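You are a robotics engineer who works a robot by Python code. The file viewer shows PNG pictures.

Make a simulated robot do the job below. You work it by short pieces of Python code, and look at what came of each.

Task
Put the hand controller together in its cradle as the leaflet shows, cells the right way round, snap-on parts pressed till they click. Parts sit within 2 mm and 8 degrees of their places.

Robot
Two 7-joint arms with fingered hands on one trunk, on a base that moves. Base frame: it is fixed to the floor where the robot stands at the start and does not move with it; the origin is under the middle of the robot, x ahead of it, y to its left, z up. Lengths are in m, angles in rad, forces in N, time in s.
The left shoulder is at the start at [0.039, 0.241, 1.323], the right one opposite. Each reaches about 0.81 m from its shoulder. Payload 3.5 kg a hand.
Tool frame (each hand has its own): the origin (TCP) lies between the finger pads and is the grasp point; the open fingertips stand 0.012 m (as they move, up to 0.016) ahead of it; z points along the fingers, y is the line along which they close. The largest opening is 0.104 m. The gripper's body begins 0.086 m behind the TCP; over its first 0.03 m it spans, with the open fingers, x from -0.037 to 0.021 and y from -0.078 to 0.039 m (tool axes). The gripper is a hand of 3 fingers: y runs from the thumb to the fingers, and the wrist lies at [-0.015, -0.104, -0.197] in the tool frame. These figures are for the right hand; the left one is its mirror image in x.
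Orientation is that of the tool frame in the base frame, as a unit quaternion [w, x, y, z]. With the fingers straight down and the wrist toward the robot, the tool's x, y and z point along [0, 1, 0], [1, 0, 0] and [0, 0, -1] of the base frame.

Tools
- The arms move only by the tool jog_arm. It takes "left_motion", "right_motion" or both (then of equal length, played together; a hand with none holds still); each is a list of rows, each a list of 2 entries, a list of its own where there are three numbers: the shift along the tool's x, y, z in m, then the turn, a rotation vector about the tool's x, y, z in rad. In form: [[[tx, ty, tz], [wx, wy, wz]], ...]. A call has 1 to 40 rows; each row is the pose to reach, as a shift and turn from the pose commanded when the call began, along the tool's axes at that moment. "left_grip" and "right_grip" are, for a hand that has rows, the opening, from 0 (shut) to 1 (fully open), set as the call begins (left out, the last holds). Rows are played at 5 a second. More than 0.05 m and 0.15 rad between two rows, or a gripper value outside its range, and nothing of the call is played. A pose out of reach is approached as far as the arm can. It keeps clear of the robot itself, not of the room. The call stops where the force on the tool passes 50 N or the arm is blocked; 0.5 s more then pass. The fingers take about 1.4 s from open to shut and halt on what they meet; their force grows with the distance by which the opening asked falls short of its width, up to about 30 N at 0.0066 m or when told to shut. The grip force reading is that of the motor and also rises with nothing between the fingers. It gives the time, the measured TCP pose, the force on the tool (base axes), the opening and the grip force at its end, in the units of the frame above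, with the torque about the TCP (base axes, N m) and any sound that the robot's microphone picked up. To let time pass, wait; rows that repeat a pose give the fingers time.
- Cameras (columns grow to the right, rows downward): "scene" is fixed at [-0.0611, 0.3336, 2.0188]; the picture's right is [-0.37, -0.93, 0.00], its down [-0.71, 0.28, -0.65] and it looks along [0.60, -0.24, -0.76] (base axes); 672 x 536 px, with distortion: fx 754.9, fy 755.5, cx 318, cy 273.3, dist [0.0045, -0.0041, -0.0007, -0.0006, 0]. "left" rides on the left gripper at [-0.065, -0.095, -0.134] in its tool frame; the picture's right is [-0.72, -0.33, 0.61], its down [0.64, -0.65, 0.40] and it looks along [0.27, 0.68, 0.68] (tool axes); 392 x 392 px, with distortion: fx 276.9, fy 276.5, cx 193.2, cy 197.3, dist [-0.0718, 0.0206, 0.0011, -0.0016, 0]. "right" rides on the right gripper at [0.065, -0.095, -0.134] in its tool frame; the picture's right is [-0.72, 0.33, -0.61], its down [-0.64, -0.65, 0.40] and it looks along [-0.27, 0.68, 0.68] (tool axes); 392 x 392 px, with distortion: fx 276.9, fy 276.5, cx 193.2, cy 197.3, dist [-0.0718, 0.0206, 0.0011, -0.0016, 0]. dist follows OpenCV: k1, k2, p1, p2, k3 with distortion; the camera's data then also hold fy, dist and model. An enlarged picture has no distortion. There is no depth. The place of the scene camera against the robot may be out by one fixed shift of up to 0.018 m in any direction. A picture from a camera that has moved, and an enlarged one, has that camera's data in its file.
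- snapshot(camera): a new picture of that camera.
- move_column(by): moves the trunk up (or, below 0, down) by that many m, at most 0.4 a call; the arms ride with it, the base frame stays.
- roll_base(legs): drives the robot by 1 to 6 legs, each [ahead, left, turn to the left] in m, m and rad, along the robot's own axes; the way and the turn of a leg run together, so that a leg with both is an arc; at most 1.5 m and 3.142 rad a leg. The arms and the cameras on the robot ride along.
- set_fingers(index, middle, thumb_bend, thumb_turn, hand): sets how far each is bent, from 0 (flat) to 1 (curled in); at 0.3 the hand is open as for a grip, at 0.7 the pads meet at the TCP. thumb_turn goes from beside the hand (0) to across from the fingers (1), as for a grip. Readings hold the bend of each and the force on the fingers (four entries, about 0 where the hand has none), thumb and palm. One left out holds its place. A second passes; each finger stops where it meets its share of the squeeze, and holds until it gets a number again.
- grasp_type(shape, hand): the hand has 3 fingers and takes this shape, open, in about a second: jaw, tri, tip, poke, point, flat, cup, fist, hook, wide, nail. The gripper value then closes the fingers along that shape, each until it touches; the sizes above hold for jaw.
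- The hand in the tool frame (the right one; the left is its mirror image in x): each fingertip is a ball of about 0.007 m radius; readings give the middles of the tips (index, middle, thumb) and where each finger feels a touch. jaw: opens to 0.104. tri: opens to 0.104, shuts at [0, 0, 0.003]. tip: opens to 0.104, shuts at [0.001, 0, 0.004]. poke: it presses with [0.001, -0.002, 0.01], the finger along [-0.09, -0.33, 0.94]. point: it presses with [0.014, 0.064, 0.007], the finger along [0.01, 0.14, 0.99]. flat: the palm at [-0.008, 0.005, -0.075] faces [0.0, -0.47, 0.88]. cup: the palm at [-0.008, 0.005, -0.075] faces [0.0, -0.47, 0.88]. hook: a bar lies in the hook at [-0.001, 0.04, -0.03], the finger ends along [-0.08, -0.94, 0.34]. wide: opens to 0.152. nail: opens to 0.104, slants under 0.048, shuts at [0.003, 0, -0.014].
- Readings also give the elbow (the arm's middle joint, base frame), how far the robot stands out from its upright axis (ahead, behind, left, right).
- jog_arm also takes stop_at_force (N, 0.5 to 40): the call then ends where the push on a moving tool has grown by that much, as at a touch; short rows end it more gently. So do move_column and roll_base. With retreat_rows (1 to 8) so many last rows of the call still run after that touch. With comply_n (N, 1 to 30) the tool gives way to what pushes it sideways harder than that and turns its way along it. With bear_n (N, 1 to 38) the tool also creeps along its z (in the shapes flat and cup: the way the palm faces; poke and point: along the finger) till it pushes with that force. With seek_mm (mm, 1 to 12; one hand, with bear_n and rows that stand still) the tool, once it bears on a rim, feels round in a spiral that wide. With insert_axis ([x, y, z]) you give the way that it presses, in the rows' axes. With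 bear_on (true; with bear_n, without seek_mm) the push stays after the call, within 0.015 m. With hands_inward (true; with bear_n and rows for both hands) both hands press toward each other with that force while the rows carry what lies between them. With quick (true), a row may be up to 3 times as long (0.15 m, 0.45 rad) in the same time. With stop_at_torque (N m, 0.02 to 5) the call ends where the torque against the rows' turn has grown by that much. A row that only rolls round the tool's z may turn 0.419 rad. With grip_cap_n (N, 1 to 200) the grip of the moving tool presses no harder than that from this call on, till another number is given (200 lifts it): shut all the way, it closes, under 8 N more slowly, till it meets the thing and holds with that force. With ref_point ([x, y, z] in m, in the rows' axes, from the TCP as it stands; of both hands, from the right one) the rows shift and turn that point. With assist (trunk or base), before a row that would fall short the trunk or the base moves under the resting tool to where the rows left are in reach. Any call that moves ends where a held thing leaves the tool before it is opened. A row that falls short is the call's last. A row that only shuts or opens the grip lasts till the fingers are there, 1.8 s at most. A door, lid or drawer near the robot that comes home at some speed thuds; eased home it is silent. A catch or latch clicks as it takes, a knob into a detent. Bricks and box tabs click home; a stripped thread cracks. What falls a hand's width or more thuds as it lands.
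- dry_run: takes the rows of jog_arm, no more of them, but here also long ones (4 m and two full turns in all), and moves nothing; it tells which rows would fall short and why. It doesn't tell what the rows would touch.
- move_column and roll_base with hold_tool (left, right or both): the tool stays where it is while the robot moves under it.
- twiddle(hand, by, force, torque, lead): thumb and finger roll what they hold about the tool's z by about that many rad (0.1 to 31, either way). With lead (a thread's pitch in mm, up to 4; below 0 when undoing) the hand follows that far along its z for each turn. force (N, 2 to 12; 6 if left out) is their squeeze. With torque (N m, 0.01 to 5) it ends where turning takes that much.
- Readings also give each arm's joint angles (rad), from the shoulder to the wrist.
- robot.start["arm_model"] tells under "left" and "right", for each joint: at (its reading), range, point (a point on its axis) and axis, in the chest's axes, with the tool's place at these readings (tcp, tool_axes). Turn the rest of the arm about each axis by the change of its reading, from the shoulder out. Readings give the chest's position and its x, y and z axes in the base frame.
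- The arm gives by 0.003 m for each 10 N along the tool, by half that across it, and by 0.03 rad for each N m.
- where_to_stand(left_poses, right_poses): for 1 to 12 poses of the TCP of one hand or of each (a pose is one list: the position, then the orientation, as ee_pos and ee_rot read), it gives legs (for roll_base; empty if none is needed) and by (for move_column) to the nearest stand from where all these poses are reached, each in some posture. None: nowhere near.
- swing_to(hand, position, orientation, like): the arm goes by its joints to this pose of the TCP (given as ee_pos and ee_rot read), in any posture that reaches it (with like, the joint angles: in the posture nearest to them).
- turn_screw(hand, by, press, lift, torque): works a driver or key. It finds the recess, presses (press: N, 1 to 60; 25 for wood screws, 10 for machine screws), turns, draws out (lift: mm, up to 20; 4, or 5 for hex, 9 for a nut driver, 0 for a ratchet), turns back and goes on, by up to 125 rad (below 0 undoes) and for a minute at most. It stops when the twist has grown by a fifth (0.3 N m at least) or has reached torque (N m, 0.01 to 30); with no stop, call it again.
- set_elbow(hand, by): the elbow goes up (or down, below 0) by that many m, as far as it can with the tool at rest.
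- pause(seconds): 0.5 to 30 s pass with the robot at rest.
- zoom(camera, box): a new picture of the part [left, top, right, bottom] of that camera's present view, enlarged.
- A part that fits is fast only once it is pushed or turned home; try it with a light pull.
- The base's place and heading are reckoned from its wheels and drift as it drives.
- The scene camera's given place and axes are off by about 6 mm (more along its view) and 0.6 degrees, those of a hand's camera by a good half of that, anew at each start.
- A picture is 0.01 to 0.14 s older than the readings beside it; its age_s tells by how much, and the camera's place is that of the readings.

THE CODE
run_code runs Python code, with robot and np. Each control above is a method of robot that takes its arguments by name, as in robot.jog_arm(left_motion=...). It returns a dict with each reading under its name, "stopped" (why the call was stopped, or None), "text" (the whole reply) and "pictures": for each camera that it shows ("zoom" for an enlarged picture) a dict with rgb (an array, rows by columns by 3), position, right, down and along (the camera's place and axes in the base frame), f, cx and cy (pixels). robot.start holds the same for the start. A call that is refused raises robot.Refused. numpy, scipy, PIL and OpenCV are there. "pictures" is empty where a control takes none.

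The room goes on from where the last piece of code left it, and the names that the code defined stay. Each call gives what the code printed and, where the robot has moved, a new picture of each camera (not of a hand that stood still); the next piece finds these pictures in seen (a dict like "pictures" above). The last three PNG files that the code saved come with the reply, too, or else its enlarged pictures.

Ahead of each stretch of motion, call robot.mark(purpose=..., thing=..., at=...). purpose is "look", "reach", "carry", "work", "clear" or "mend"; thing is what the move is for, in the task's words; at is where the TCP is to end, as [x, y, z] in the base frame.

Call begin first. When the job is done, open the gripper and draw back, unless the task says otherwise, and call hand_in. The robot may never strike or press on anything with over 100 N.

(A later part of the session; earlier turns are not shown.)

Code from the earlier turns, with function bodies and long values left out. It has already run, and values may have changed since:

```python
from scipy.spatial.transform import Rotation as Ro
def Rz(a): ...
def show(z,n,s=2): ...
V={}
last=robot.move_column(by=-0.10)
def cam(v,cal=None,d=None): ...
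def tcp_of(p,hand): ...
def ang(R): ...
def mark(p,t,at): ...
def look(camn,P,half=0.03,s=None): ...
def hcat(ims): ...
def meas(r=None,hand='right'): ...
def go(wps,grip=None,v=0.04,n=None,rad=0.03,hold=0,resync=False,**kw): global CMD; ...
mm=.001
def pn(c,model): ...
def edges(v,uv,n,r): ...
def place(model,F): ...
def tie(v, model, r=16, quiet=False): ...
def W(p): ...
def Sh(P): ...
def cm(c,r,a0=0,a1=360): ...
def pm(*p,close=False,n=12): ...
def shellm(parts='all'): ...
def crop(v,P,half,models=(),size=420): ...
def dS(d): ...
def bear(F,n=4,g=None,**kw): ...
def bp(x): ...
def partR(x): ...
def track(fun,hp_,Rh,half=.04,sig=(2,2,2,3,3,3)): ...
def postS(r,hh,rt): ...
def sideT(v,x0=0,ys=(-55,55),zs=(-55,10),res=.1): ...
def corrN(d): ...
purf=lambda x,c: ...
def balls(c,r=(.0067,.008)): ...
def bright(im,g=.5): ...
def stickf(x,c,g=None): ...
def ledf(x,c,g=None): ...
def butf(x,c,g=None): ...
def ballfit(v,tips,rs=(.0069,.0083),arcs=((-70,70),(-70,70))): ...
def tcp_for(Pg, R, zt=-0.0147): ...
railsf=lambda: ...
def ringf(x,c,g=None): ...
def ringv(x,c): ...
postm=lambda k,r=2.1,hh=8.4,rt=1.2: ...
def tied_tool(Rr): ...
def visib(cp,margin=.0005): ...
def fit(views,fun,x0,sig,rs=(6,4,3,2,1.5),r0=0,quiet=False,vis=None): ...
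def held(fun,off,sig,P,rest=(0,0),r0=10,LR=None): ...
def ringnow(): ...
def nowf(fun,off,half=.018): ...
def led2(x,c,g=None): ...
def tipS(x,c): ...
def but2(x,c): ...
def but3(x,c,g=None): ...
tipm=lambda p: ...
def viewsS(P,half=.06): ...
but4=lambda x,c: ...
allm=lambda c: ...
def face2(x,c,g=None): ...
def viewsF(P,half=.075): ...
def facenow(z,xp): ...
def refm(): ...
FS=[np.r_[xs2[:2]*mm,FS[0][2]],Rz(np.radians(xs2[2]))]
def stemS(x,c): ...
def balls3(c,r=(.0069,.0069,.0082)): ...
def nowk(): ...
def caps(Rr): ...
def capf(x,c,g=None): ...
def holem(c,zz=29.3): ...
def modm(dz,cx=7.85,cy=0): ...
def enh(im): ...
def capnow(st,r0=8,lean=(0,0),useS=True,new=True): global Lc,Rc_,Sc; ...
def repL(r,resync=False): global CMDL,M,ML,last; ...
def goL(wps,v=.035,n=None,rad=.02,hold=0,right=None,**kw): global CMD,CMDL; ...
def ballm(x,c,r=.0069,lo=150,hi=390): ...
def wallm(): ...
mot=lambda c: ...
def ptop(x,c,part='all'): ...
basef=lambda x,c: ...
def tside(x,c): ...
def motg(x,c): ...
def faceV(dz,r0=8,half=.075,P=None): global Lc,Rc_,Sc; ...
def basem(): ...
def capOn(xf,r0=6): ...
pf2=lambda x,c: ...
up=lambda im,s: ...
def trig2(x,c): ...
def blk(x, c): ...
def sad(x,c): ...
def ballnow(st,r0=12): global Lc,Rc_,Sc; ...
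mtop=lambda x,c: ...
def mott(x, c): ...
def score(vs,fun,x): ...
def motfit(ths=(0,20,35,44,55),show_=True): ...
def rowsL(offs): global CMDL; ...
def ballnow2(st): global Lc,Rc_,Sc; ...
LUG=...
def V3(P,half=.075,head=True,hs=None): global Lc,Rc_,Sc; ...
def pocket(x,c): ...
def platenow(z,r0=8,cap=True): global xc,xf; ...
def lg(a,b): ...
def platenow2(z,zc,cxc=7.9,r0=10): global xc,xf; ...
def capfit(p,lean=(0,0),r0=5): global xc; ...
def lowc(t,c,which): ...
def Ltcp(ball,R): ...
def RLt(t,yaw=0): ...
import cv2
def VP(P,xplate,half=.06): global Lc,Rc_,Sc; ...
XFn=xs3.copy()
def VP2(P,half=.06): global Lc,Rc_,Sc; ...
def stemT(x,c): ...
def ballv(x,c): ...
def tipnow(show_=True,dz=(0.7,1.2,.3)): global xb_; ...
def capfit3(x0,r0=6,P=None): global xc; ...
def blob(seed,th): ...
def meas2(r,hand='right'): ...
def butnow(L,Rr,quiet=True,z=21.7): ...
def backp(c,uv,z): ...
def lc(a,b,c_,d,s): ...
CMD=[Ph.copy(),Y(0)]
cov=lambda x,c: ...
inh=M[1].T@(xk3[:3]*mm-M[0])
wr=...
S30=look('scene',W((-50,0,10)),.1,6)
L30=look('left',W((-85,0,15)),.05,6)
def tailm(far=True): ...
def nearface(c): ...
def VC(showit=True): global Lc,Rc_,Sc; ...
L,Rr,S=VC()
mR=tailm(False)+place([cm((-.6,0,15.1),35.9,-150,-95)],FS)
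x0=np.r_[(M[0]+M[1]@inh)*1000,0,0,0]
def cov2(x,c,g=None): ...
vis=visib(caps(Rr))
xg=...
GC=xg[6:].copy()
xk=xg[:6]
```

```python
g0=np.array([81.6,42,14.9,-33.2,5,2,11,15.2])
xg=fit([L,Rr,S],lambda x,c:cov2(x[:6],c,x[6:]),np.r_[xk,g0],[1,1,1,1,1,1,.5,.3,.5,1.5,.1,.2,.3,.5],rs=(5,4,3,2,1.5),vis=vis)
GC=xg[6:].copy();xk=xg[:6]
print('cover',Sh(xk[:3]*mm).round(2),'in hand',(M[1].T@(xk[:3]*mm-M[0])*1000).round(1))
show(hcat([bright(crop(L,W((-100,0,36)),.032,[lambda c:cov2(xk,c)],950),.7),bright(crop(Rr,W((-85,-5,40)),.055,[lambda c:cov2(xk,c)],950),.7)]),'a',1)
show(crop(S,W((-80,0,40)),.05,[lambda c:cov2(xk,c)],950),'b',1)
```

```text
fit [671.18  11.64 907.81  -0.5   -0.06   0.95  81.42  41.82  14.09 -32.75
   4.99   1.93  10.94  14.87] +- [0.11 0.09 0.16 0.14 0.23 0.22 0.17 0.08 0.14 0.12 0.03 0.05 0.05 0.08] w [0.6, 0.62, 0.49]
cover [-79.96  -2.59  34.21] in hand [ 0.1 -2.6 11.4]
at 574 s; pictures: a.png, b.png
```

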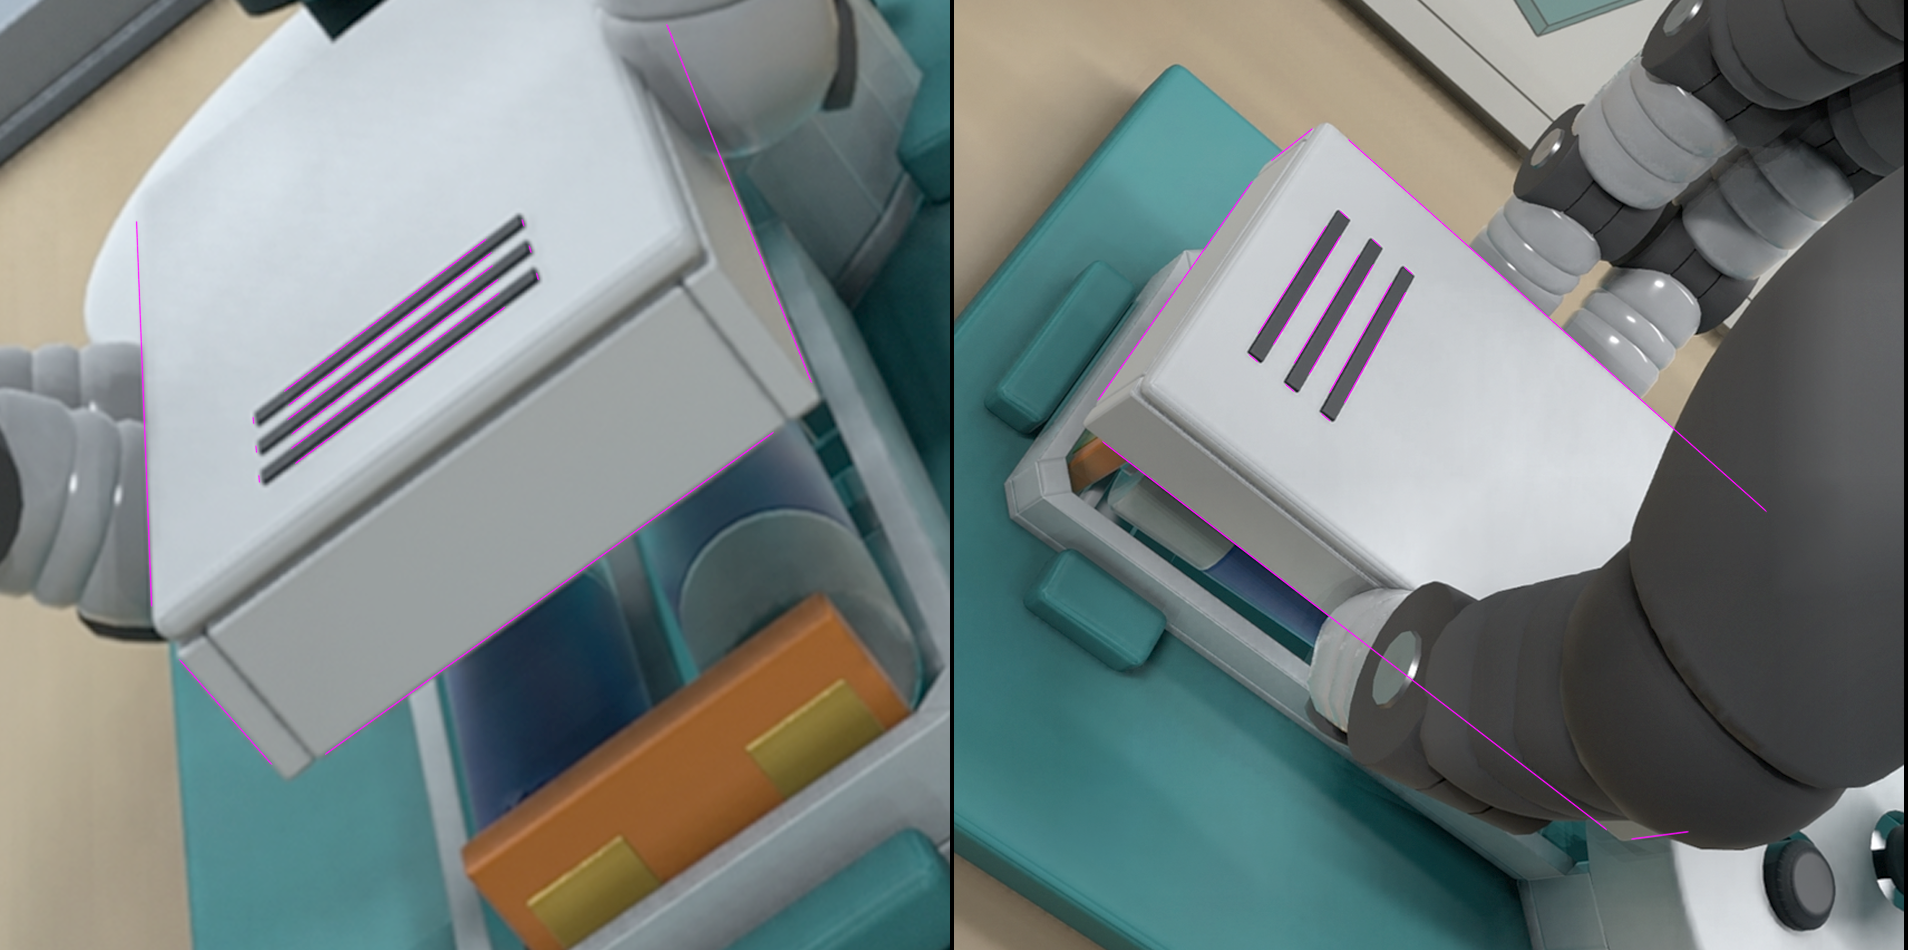

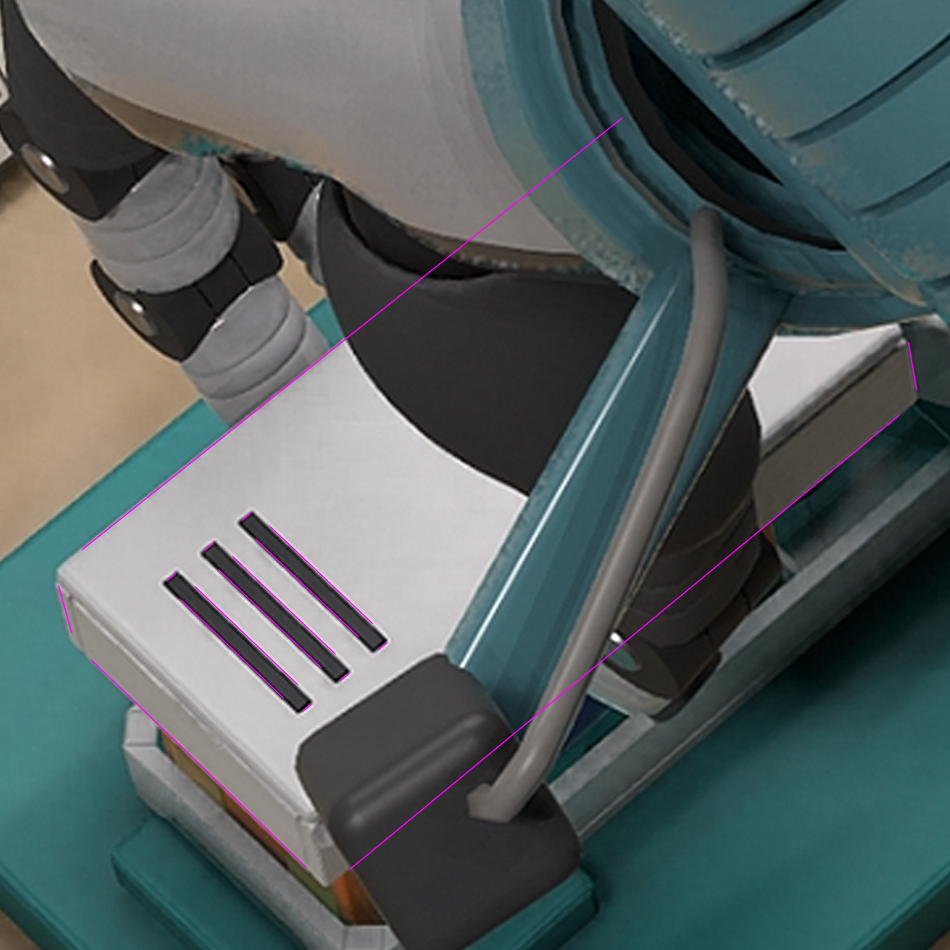

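```python
def partR(x): return Rz(np.radians(x[3]-90))@Ro.from_rotvec(np.radians([x[4],x[5],0])).as_matrix()
def pose_for(x,tgt,yaw=.16,k=1.):
    Rt=partR([0,0,0,yaw,0,0]);dR=Ro.from_rotvec(k*Ro.from_matrix(Rt@partR(x).T).as_rotvec()).as_matrix()
    Pm=W(tgt)+dR@(M[0]-np.array(x[:3])*mm)
    return CMD[0]+Pm-M[0],dR@CMD[1]
def covnow(x0,r0=10,pic=True,far=True):
    global xk
    L,Rr,S=VC()
    tie(L,mLt,22,True);tie(L,mLt,4);tie(Rr,mRt,14,True);tie(Rr,mRt,4)
    xk=fit([L,Rr,S],cov2,x0,[1.5,1.5,1.5,1.5,1.5,1.5],r0=r0,rs=(4,3,2,1.5),vis=visib(caps(Rr)))
    print('cover',Sh(xk[:3]*mm).round(2),'in hand',(M[1].T@(xk[:3]*mm-M[0])*1000).round(1))
    if pic:
        z=Sh(xk[:3]*mm)[2]
        show(hcat([bright(crop(L,W((-104,0,z+2)),.036,[lambda c:cov2(xk,c),mLt],950),.7),bright(crop(Rr,W((-75,-5,z)),.07,[lambda c:cov2(xk,c),mRt],950),.7)]),'a',1)
# still edges that the cover will not hide: lugs and cradle, measured in the tied views
P2,R2=pose_for(xk,(-79.0,.1,21.8));print((P2-CMD[0])*1000,ang(R2))
Lref,Rref,Sref=L,Rr,S
```

```text
[  2.6812  -0.7289 -12.4111] [ 0.96 -0.05 -0.95]
at 574 s; pictures: none, as the robot has not moved
```

```python
mLt=place(pm((-113,-20.8,10.4),(-85,-20.9,10.4),n=30)+pm((-118.8,-16,10.4),(-118.8,16,10.4),n=30),FS)+[l for l in LUG[5:6]]
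# lugs and cradle rim as the tied reference views show them
def trace(v,segs,r=7):
    out=[];c=cam(v)
    for l in place(segs,FS):
        uv,n=pn(c,[l]);e,w=edges(v,uv,n,r);s=((e-uv)*n).sum(1);t=np.arange(len(s));ok=w>.2
        if ok.sum()<5: continue
        for _ in range(3):
            p=np.polyfit(t[ok],s[ok],1);ok=(w>.2)&(abs(s-np.polyval(p,t))<max(.7,np.median(abs(s-np.polyval(p,t))[ok])*2))
        e=uv+np.polyval(p,t)[:,None]*n;out.append(np.array([backp(c,q,l[0][2]) for q in e]))
    return out
c=cam(Rref)
print(Rref['rgb'].shape,Lref['rgb'].shape)
r=go([(CMD[0]+(P2-CMD[0])*[1,1,.25],R2),(P2,R2)],v=.004,rad=.002,hold=1,stop_at_force=3)
mRt=place(pm((-113,-20.8,10.4),(-85,-20.9,10.4),n=30)+pm((-118.8,-16,10.4),(-118.8,-5,10.4),n=14)+[cm((-.6,0,15.1),35.9,-150,-95)],FS)
fm=face2(XFn,cam(Rref));mRt+=[fm[0],fm[2],fm[4][:35] ]
covnow(np.r_[W((-79,.1,21.8))*1000,.16,0,0])
```

```text
(1252, 1387, 3) (552, 552, 3)
t 575.8 meas [677.1, 11.9, 907.6] [0.7, -0.1, -0.8] cmd [677.6, 12.0, 908.2] F [-0.6, 0.1, -0.6] open 0.0372 grip 10.5 [5.6, 3.8, 0.0, 0.0, 9.4, 0.0]
   tips [[5.3, 21.9, 3.3], [-11.0, 24.0, 3.9], [0.0, -28.7, 3.3]] touch [[6.5, 18.5, 3.0], [-11.2, 19.3, 3.8], [0.2, -22.3, 3.1]] q [1.35, -0.16, -1.61, 1.4, 0.6, -1.6, 1.64]
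tie left [-1.  1.] q 0.91 d [-0.4  0.2 -1.   0.9  0.6  0.1] rms 0.42
tie right [0. 0.] q 0.75 d [ 0.4 -0.6 -0.2  0.2 -0.1 -2.3] rms 0.61
fit [675.17  11.1  895.09   0.23   0.54   0.56] +- [0.08 0.04 0.11 0.12 0.17 0.17] w [0.27, 0.49, 0.23]
cover [-79.4    1.4   21.49] in hand [-0.6 -1.9 12.5]
at 576 s; pictures: scene, right, a.png
```

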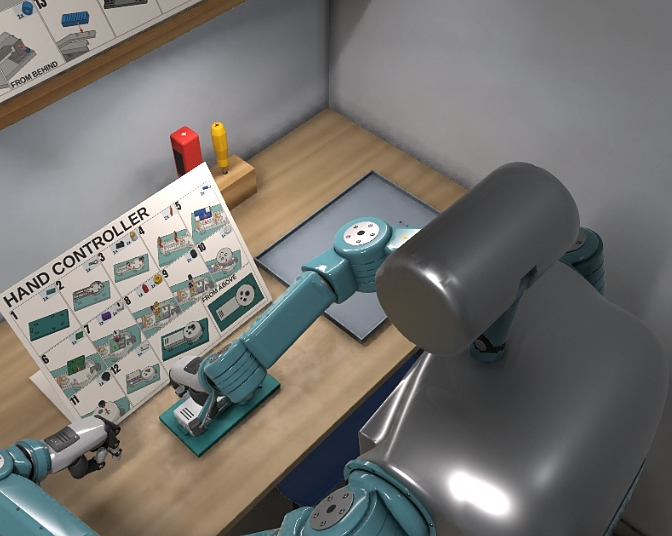

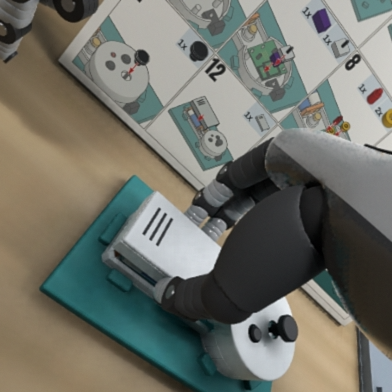

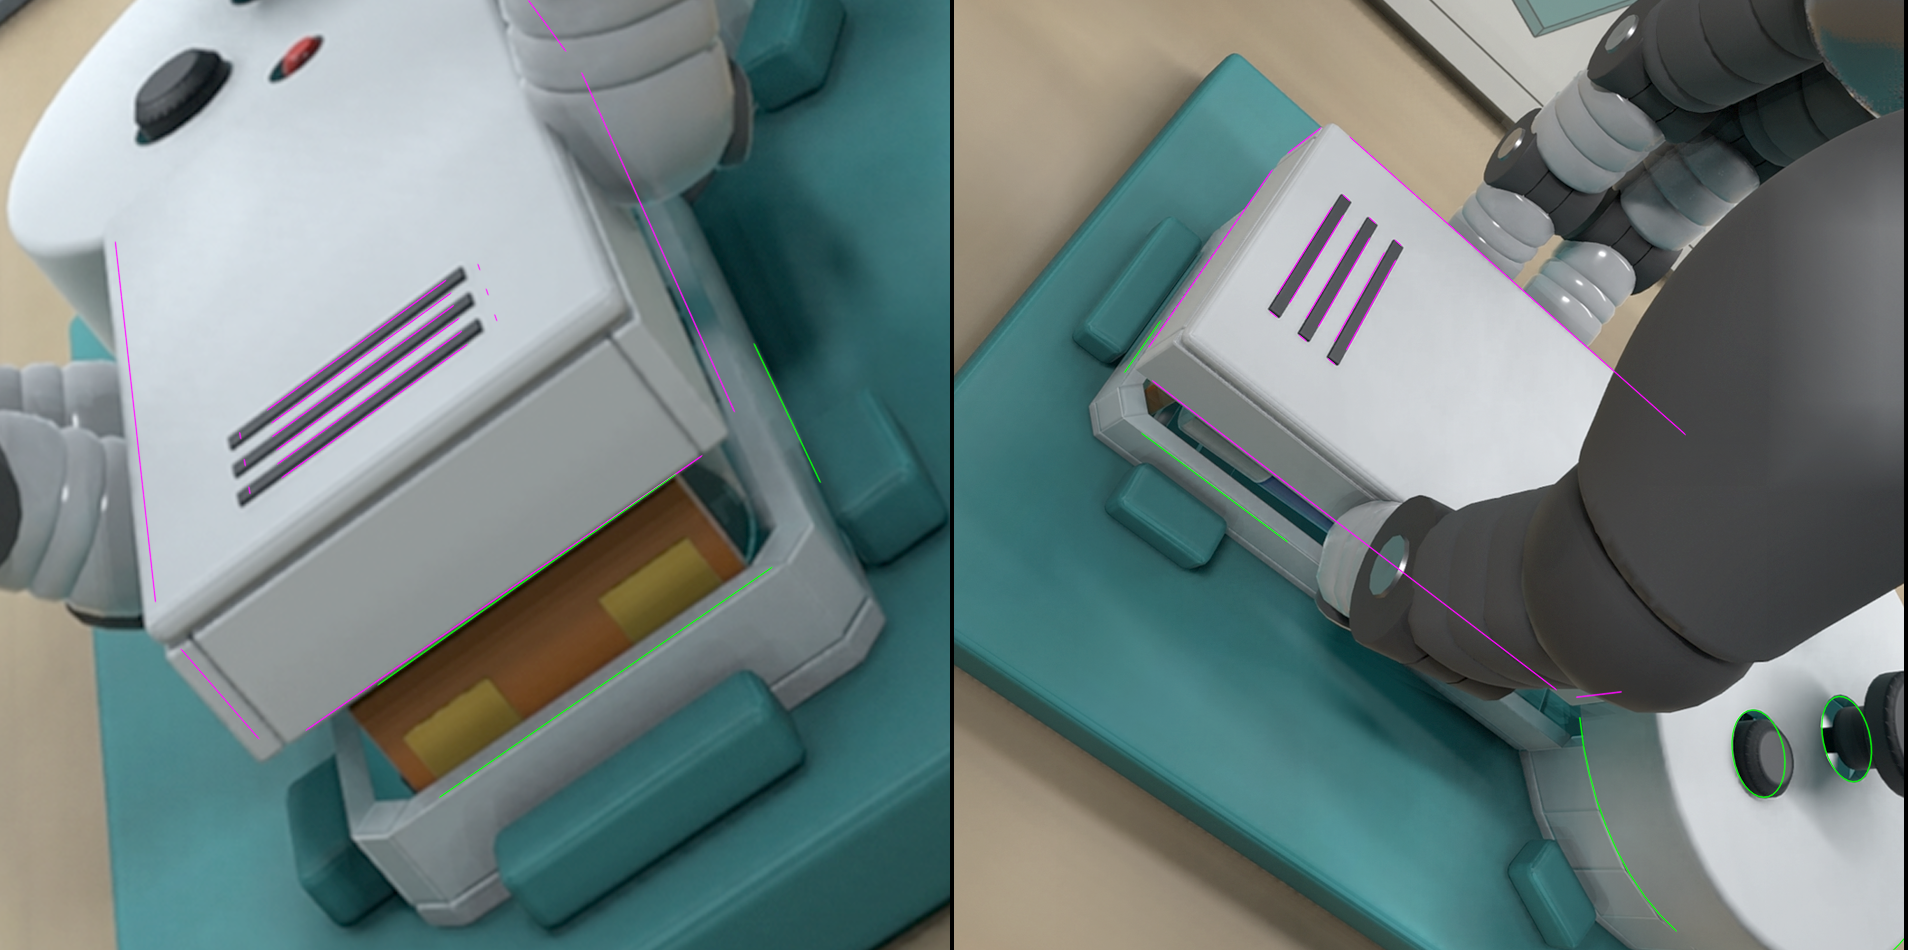

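```python
def autom(v,keep,zf,lo=6,hi=14,minl=25):
    c=cam(v);g=cv2.GaussianBlur(v['rgb'],(0,0),1.5);E=cv2.Canny(g,lo*2,hi*2,L2gradient=True)
    cs_,_=cv2.findContours(E,cv2.RETR_LIST,cv2.CHAIN_APPROX_NONE);out=[];used=np.zeros(E.shape,bool)
    for k in cs_:
        k=k[:,0];ok=np.zeros(len(k),bool)
        for i,(a,b) in enumerate(k):
            if not used[b,a] and 12<a<E.shape[1]-12 and 12<b<E.shape[0]-12: ok[i]=keep(Sh(backp(c,(a,b),W((0,0,zf))[2])));used[b,a]=True
        idx=np.flatnonzero(ok)
        for s in np.split(idx,np.flatnonzero(np.diff(idx)>1)+1):
            if len(s)>=minl:
                p=k[s].astype(float);p=np.array([np.convolve(p[:,j],np.ones(7)/7,'valid') for j in (0,1)]).T[::4]
                l=np.array([backp(c,q,W((0,0,zf))[2]) for q in p]);uv,n=pn(c,[l]);e,w=edges(v,uv,n,1.5)
                out.append(np.array([backp(c,q,W((0,0,zf))[2]) for q in e]))
    return out
mLt=autom(Lref,lambda p:(p[0]<-112 and -45<p[1]<45 and p[0]>-150) or (p[1]<-24 and p[0]<-85 and p[1]>-45),3)
mR2=autom(Rref,lambda p:((p[0]<-118 and p[1]<20) or (p[1]<-20 and p[0]<-88)) and p[0]>-130 and p[1]>-34,3.5)
mRt=mR2+place([cm((-.6,0,15.1),35.9,-150,-95)],FS)+[fm[0],fm[2]]
print(len(mLt),len(mR2))
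covnow(np.r_[W((-79.3,.9,21.8))*1000,.16,0,0])
```

```text
19 21
tie left [0. 0.] q 0.83 d [-1.8  0.1 -0.9  0.3  0.9 -1.5] rms 0.32
tie right [0. 0.] q 0.83 d [ 0.3 -0.4 -0.3 -0.4 -0.2 -1.7] rms 0.47
fit [674.27  11.41 895.93  -0.03   0.11   0.23] +- [0.07 0.04 0.09 0.1  0.15 0.15] w [0.59, 0.52, 0.44]
cover [-79.72   0.51  22.33] in hand [-0.3 -2.8 11.7]
at 576 s; pictures: a.png
```

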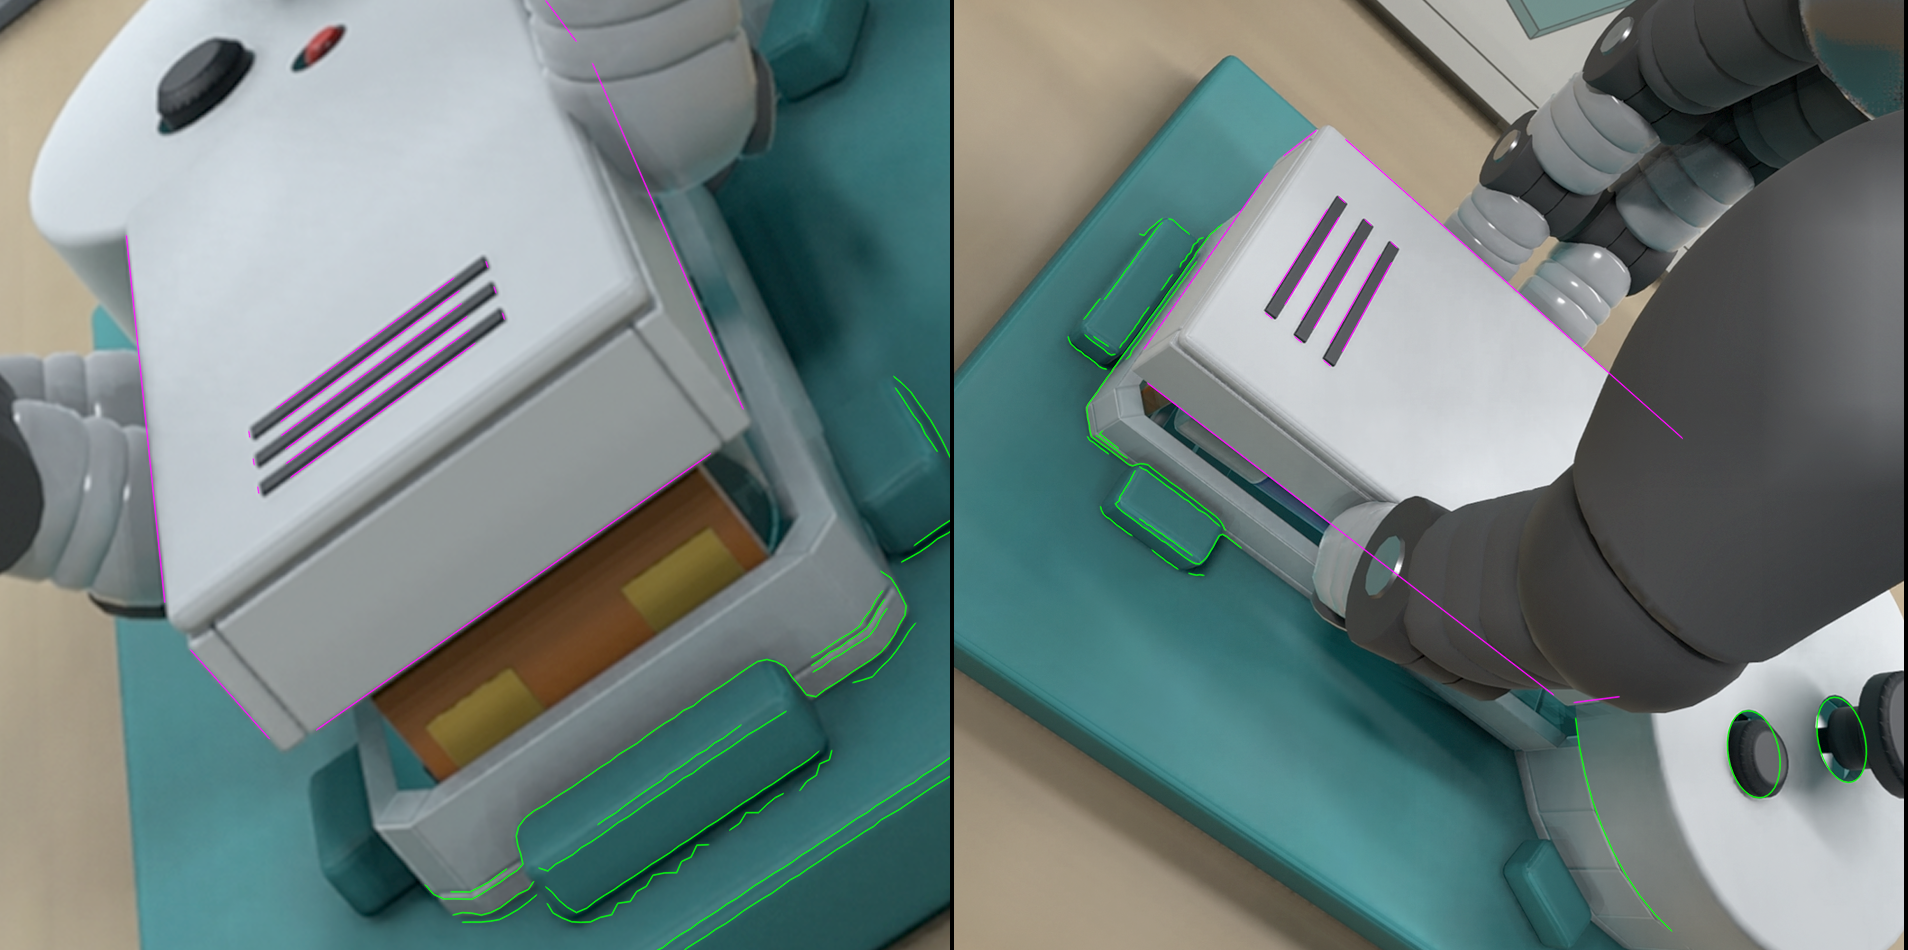

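```python
P2,R2=pose_for(xk,(-78.25,.1,12.8));print((P2-CMD[0])*1000,ang(R2))
r=go([(CMD[0]+(P2-CMD[0])*[1,1,.2],R2),(P2,R2)],v=.003,rad=.001,hold=1,stop_at_force=3)
covnow(np.r_[W((-78.4,.2,13))*1000,.16,0,0])
```

```text
[-0.3799 -1.4203 -9.5421] [ 1.15  0.07 -1.18]
t 577.6 meas [678.4, 9.8, 898.2] [0.8, 0.3, -1.0] cmd [677.2, 10.5, 898.7] F [-0.6, 0.3, -1.5] open 0.0371 grip 9.8 [5.1, 4.1, 0.1, 0.0, 9.8, 0.1]
   tips [[6.1, 22.8, 3.6], [-11.4, 22.8, 4.2], [0.0, -28.7, 3.3]] touch [[5.6, 19.1, 2.6], [-10.9, 19.1, 3.8], [0.2, -23.5, 3.0]] q [1.33, -0.15, -1.61, 1.39, 0.59, -1.58, 1.64]
tie left [0. 0.] q 0.85 d [-1.7  0.1 -0.9  0.4  0.4 -1.6] rms 0.33
tie right [0. 0.] q 0.79 d [-1.2 -0.   0.2 -0.   0.5 -2.1] rms 0.55
fit [674.44   9.06 886.54  -0.05  -0.38   0.07] +- [0.07 0.04 0.09 0.1  0.15 0.16] w [0.59, 0.6, 0.42]
cover [-77.37   0.66  12.94] in hand [-0.4 -3.9 11.7]
at 578 s; pictures: scene, right, a.png
```

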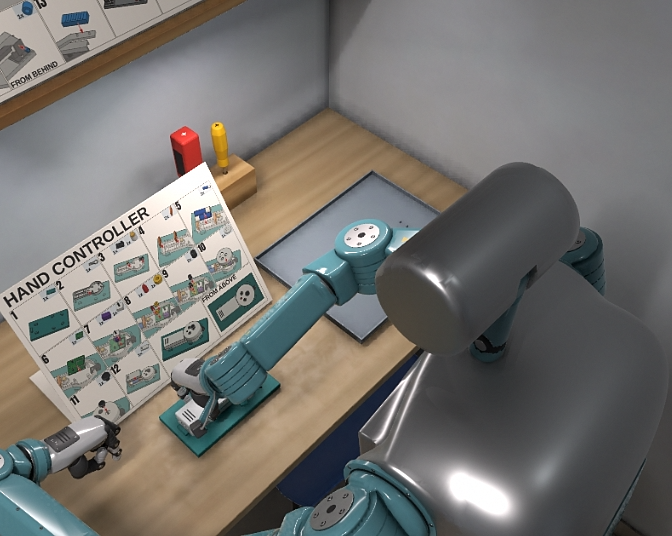

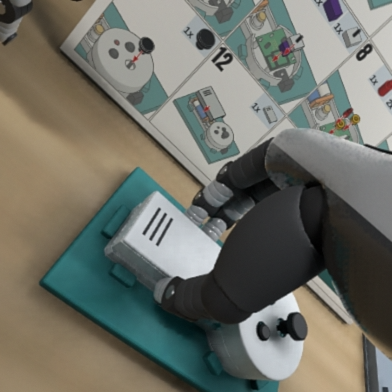

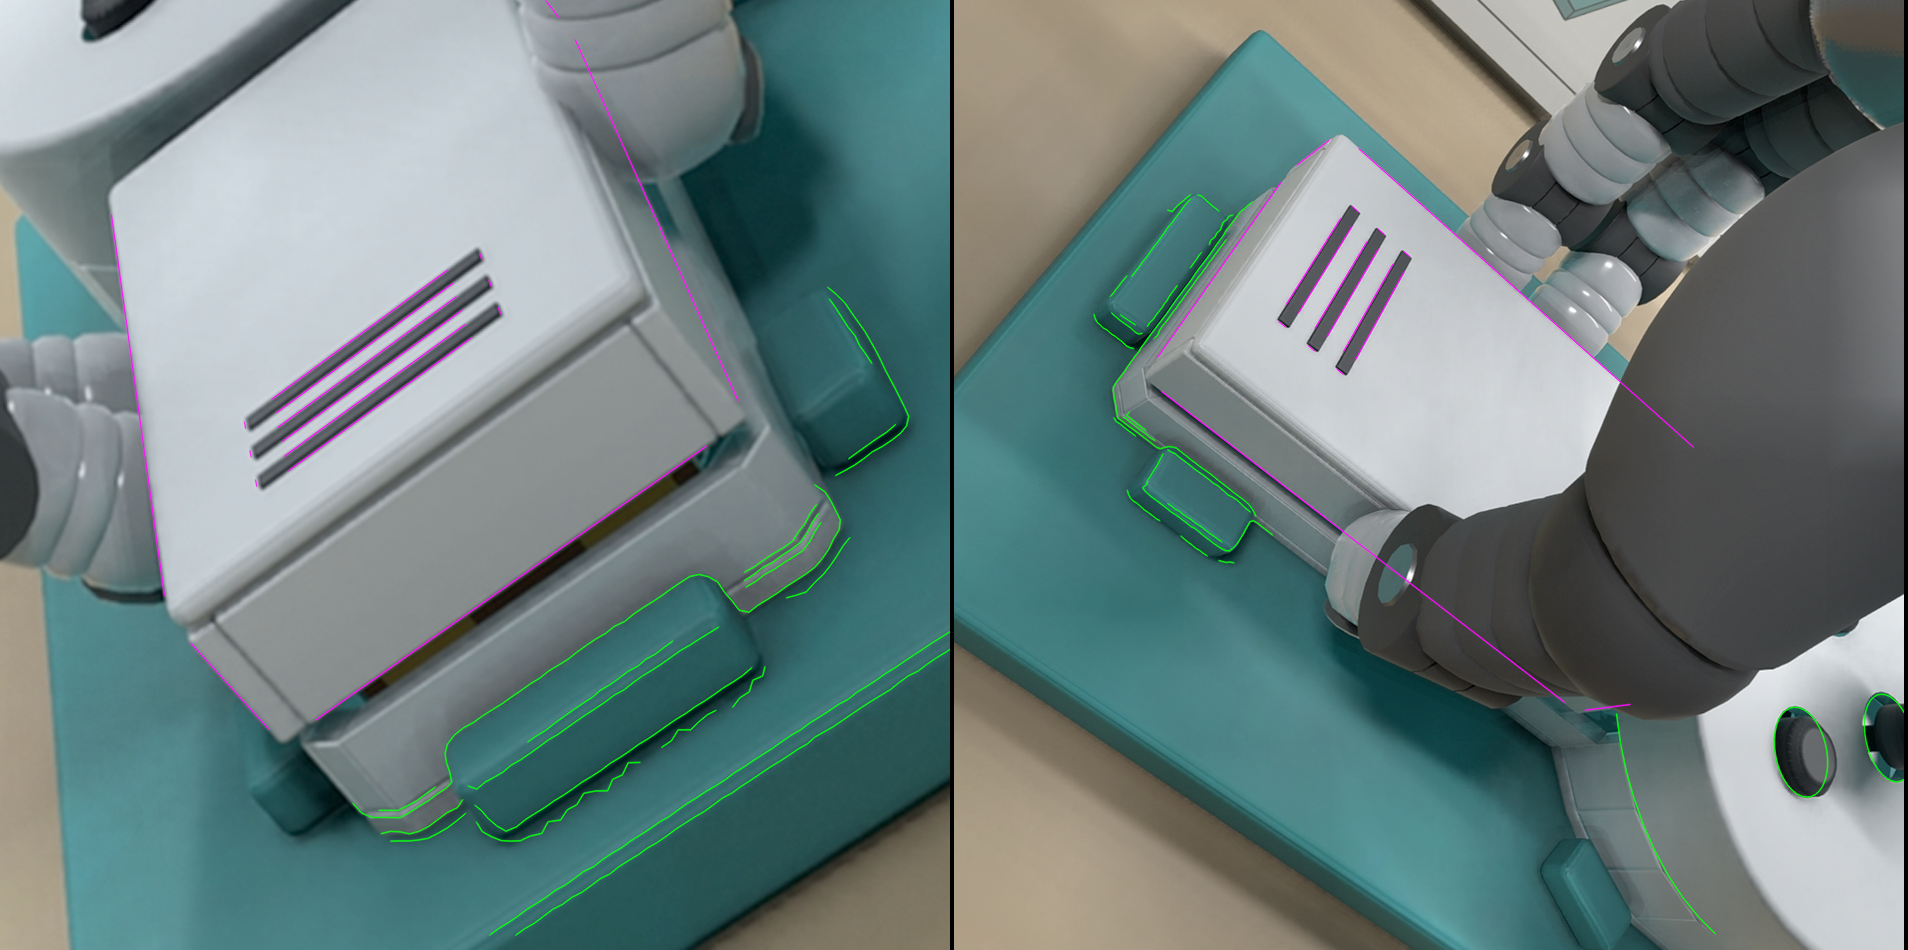

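```python
r=go([(CMD[0]+dS((-1.0,-1.0,-.9)),CMD[1])],n=2,hold=2,grip=0,grip_cap_n=18)
covnow(np.r_[W((-78.1,.2,12))*1000,0,0,0])
```

```text
t 578.5 meas [677.2, 10.1, 896.5] [0.7, 0.2, -1.1] cmd [676.2, 11.5, 897.8] F [0.6, -0.1, 1.4] open 0.0349 grip 18.4 [10.9, 6.7, 0.1, 0.0, 17.5, 0.0]
   tips [[5.1, 22.8, 4.0], [-11.4, 22.8, 4.2], [-1.0, -29.1, 2.5]] touch [[4.9, 19.0, 4.2], [-10.2, 17.9, 4.3], [-0.2, -23.2, 3.3]] q [1.33, -0.16, -1.62, 1.38, 0.58, -1.58, 1.64]
tie left [0. 0.] q 0.85 d [-1.8  0.1 -0.8  0.4  0.7 -1.5] rms 0.29
tie right [0. 0.] q 0.74 d [-1.1  0.3  0.2 -0.5  0.7 -0.1] rms 0.62
fit [673.91   9.94 885.27  -0.13   0.07   0.38] +- [0.07 0.04 0.1  0.1  0.14 0.16] w [0.66, 0.59, 0.39]
cover [-78.25   0.14  11.67] in hand [ 0.1 -3.2 11.2]
at 579 s; pictures: scene, a.png
```

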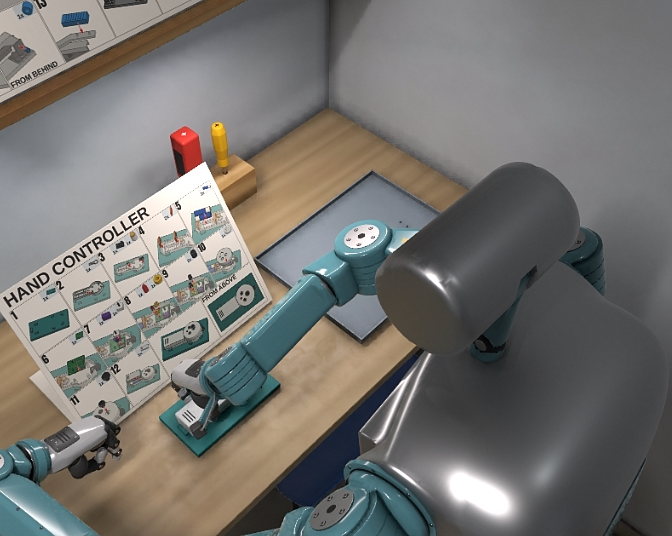

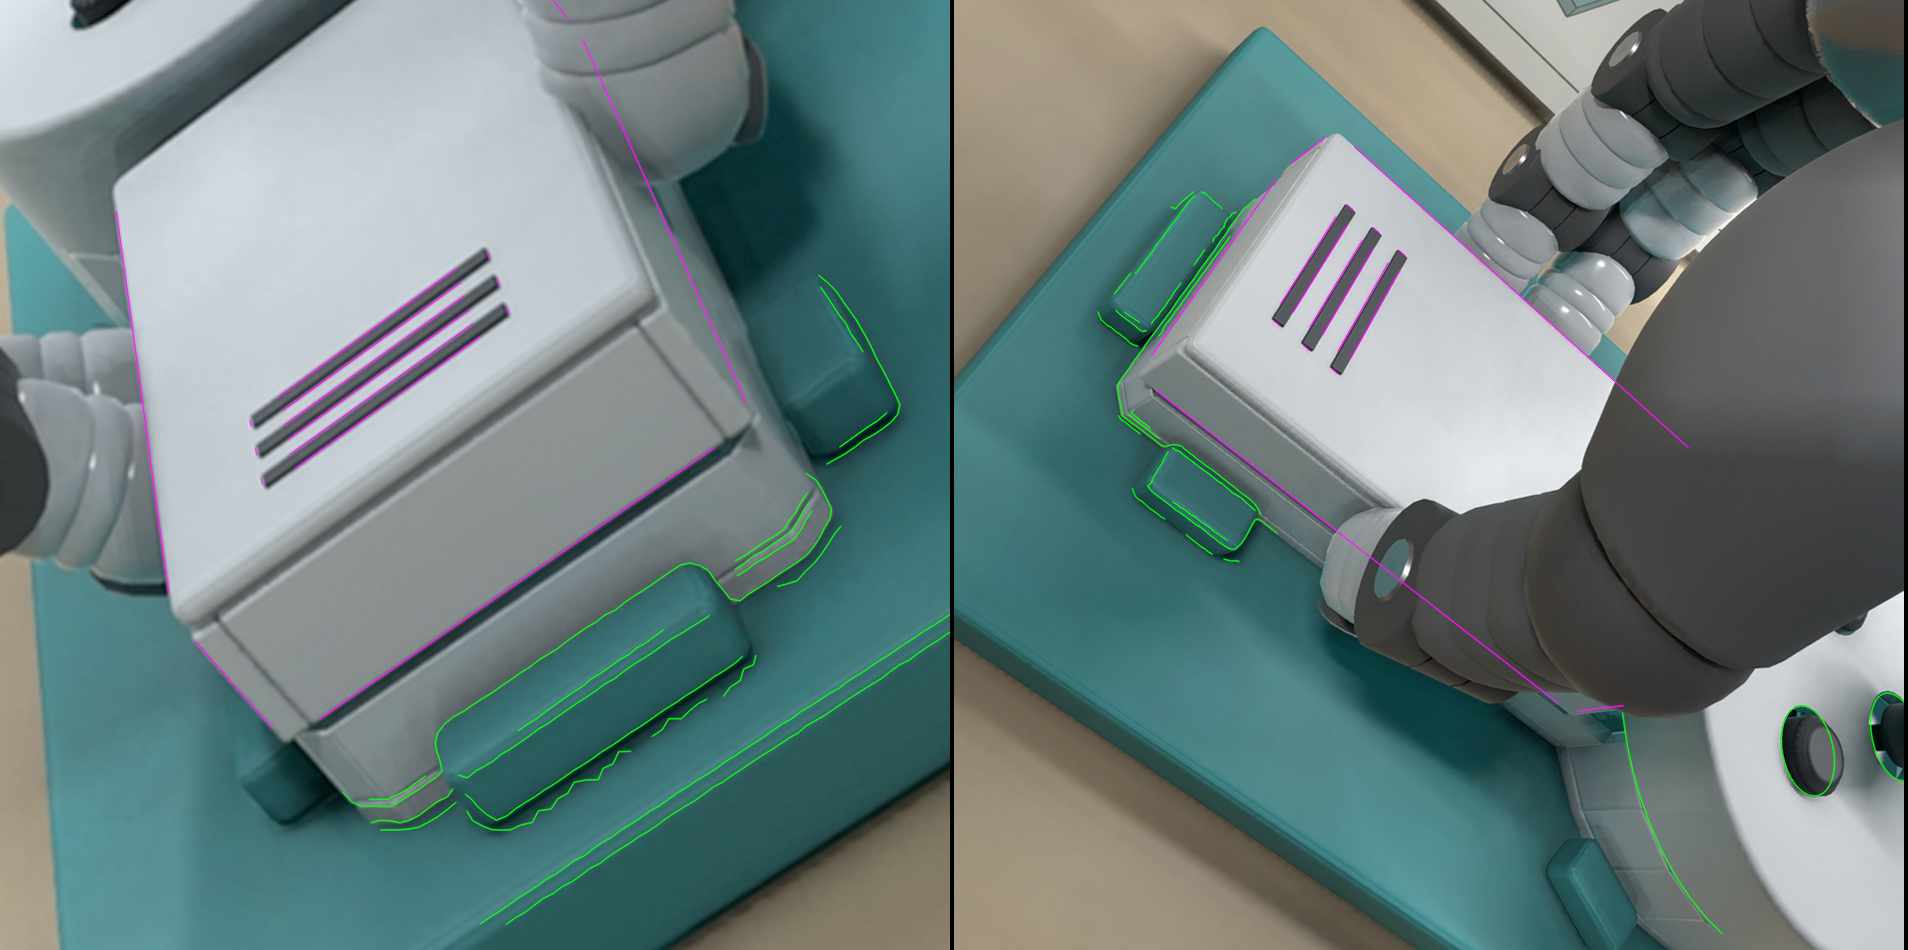

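```python
mark('work','battery cover',M[0]-[0,0,.0013])
r=bear(10,n=6)
covnow(np.r_[W((-78.2,.1,10.8))*1000,0,0,0])
```

```text
t 579.9 meas [676.2, 10.3, 894.7] [0.7, 0.1, -1.1] cmd [676.2, 11.5, 897.8] F [0.6, -1.7, 7.6] open 0.0349 grip 18.3 [11.7, 7.8, 0.0, 0.0, 18.7, 0.0]
   tips [[5.1, 22.8, 4.0], [-11.4, 22.8, 4.2], [-1.0, -29.1, 2.5]] touch [[5.1, 18.9, 3.9], [-11.5, 19.4, 4.4], [0.0, -23.6, 2.7]] q [1.32, -0.16, -1.62, 1.38, 0.58, -1.58, 1.64]
   >> heard: snap
tie left [0. 0.] q 0.83 d [-1.2  0.2 -1.1 -0.2  0.7 -1.1] rms 0.38
tie right [0. 0.] q 0.73 d [ 0.7 -0.4  0.4 -0.4 -0.8 -1.5] rms 0.64
fit [673.94   9.52 884.18  -0.22   0.36   0.31] +- [0.07 0.04 0.1  0.11 0.16 0.16] w [0.51, 0.47, 0.37]
cover [-77.83   0.16  10.58] in hand [-0.5 -2.3 10.5]
at 580 s; pictures: scene, a.png
```

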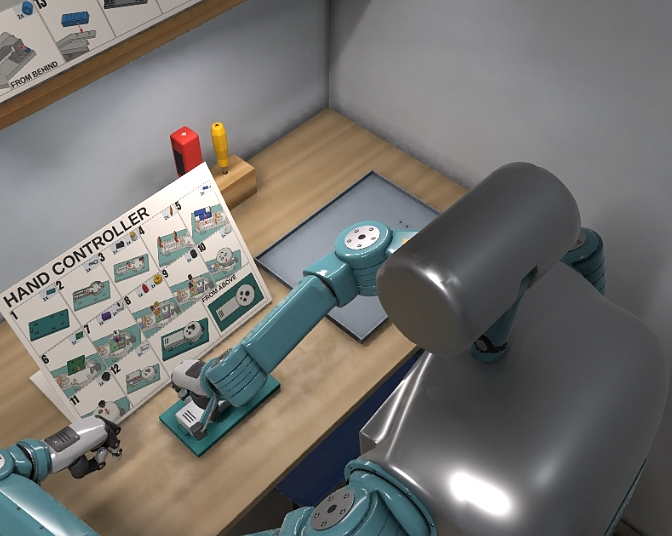

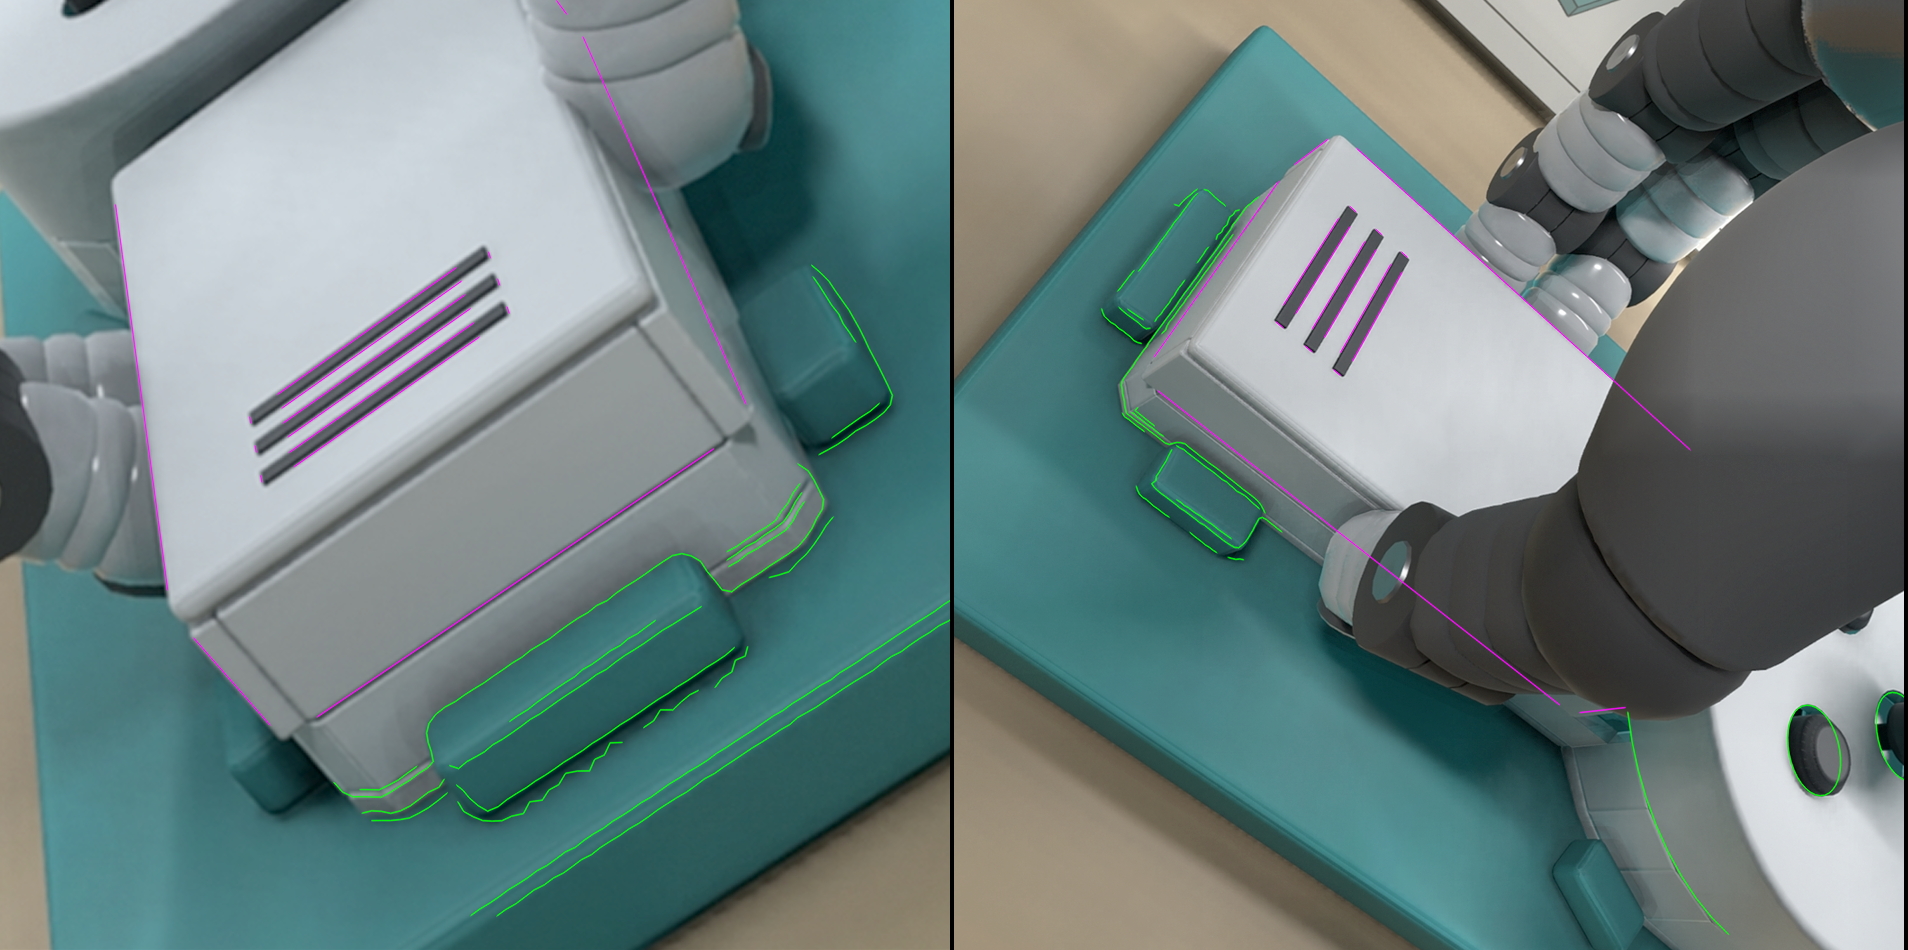

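```python
r=go([(CMD[0]+[0,0,.0045],CMD[1])],n=4,hold=3)
```

```text
t 581.4 meas [676.4, 10.9, 896.6] [1.0, 0.0, -1.1] cmd [676.2, 10.3, 896.2] F [0.7, -0.7, 1.0] open 0.0348 grip 18.2 [10.7, 7.3, 0.0, 0.1, 17.4, 0.0]
   tips [[5.1, 22.8, 4.0], [-11.4, 22.8, 4.2], [-1.0, -29.1, 2.5]] touch [[4.6, 18.9, 3.6], [-11.3, 19.2, 3.9], [-0.5, -23.7, 2.5]] q [1.32, -0.16, -1.62, 1.39, 0.58, -1.58, 1.64]
at 581 s; pictures: scene
```

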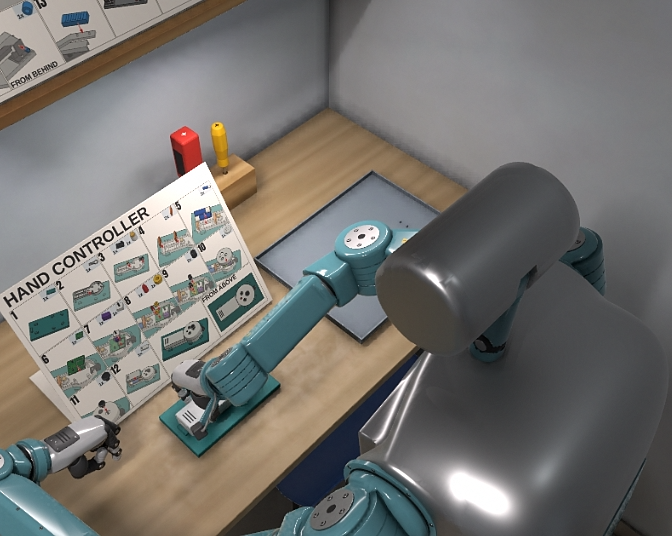

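```python
r=go([(CMD[0]+[0,0,.0022],CMD[1])],n=3,hold=3)
covnow(np.r_[W((-78.0,.1,10.9))*1000,0,0,0])
show(hcat([bright(crop(Lc,W((-112,0,10)),.03,[],950),.7),bright(crop(Rc_,W((-105,-20,10)),.03,[],950),.7)]),'b',1)
```

```text
t 582.7 meas [676.5, 10.7, 896.3] [1.0, 0.1, -1.2] cmd [676.2, 10.3, 898.4] F [-0.1, -0.6, -1.1] open 0.0342 grip 18.0 [9.9, 6.8, 0.0, 0.0, 16.8, 0.0]
   tips [[5.1, 22.8, 4.0], [-11.4, 22.8, 4.2], [-1.0, -29.1, 2.5]] touch [[7.2, 19.0, 3.5], [-10.0, 19.3, 3.7], [-0.1, -22.4, 2.9]] q [1.33, -0.15, -1.61, 1.39, 0.58, -1.58, 1.64]
tie left [0. 0.] q 0.79 d [-1.2  0.4 -0.4  0.1  0.2 -1.2] rms 0.42
tie right [0. 1.] q 0.70 d [ 0.3 -0.8  0.9 -0.4 -0.9 -3. ] rms 0.74
fit [673.53   9.56 884.81  -0.36  -0.06   0.49] +- [0.07 0.05 0.1  0.12 0.15 0.17] w [0.57, 0.51, 0.24]
cover [-77.88  -0.24  11.21] in hand [-0.9 -3.  11.5]
at 583 s; pictures: scene, a.png, b.png
```

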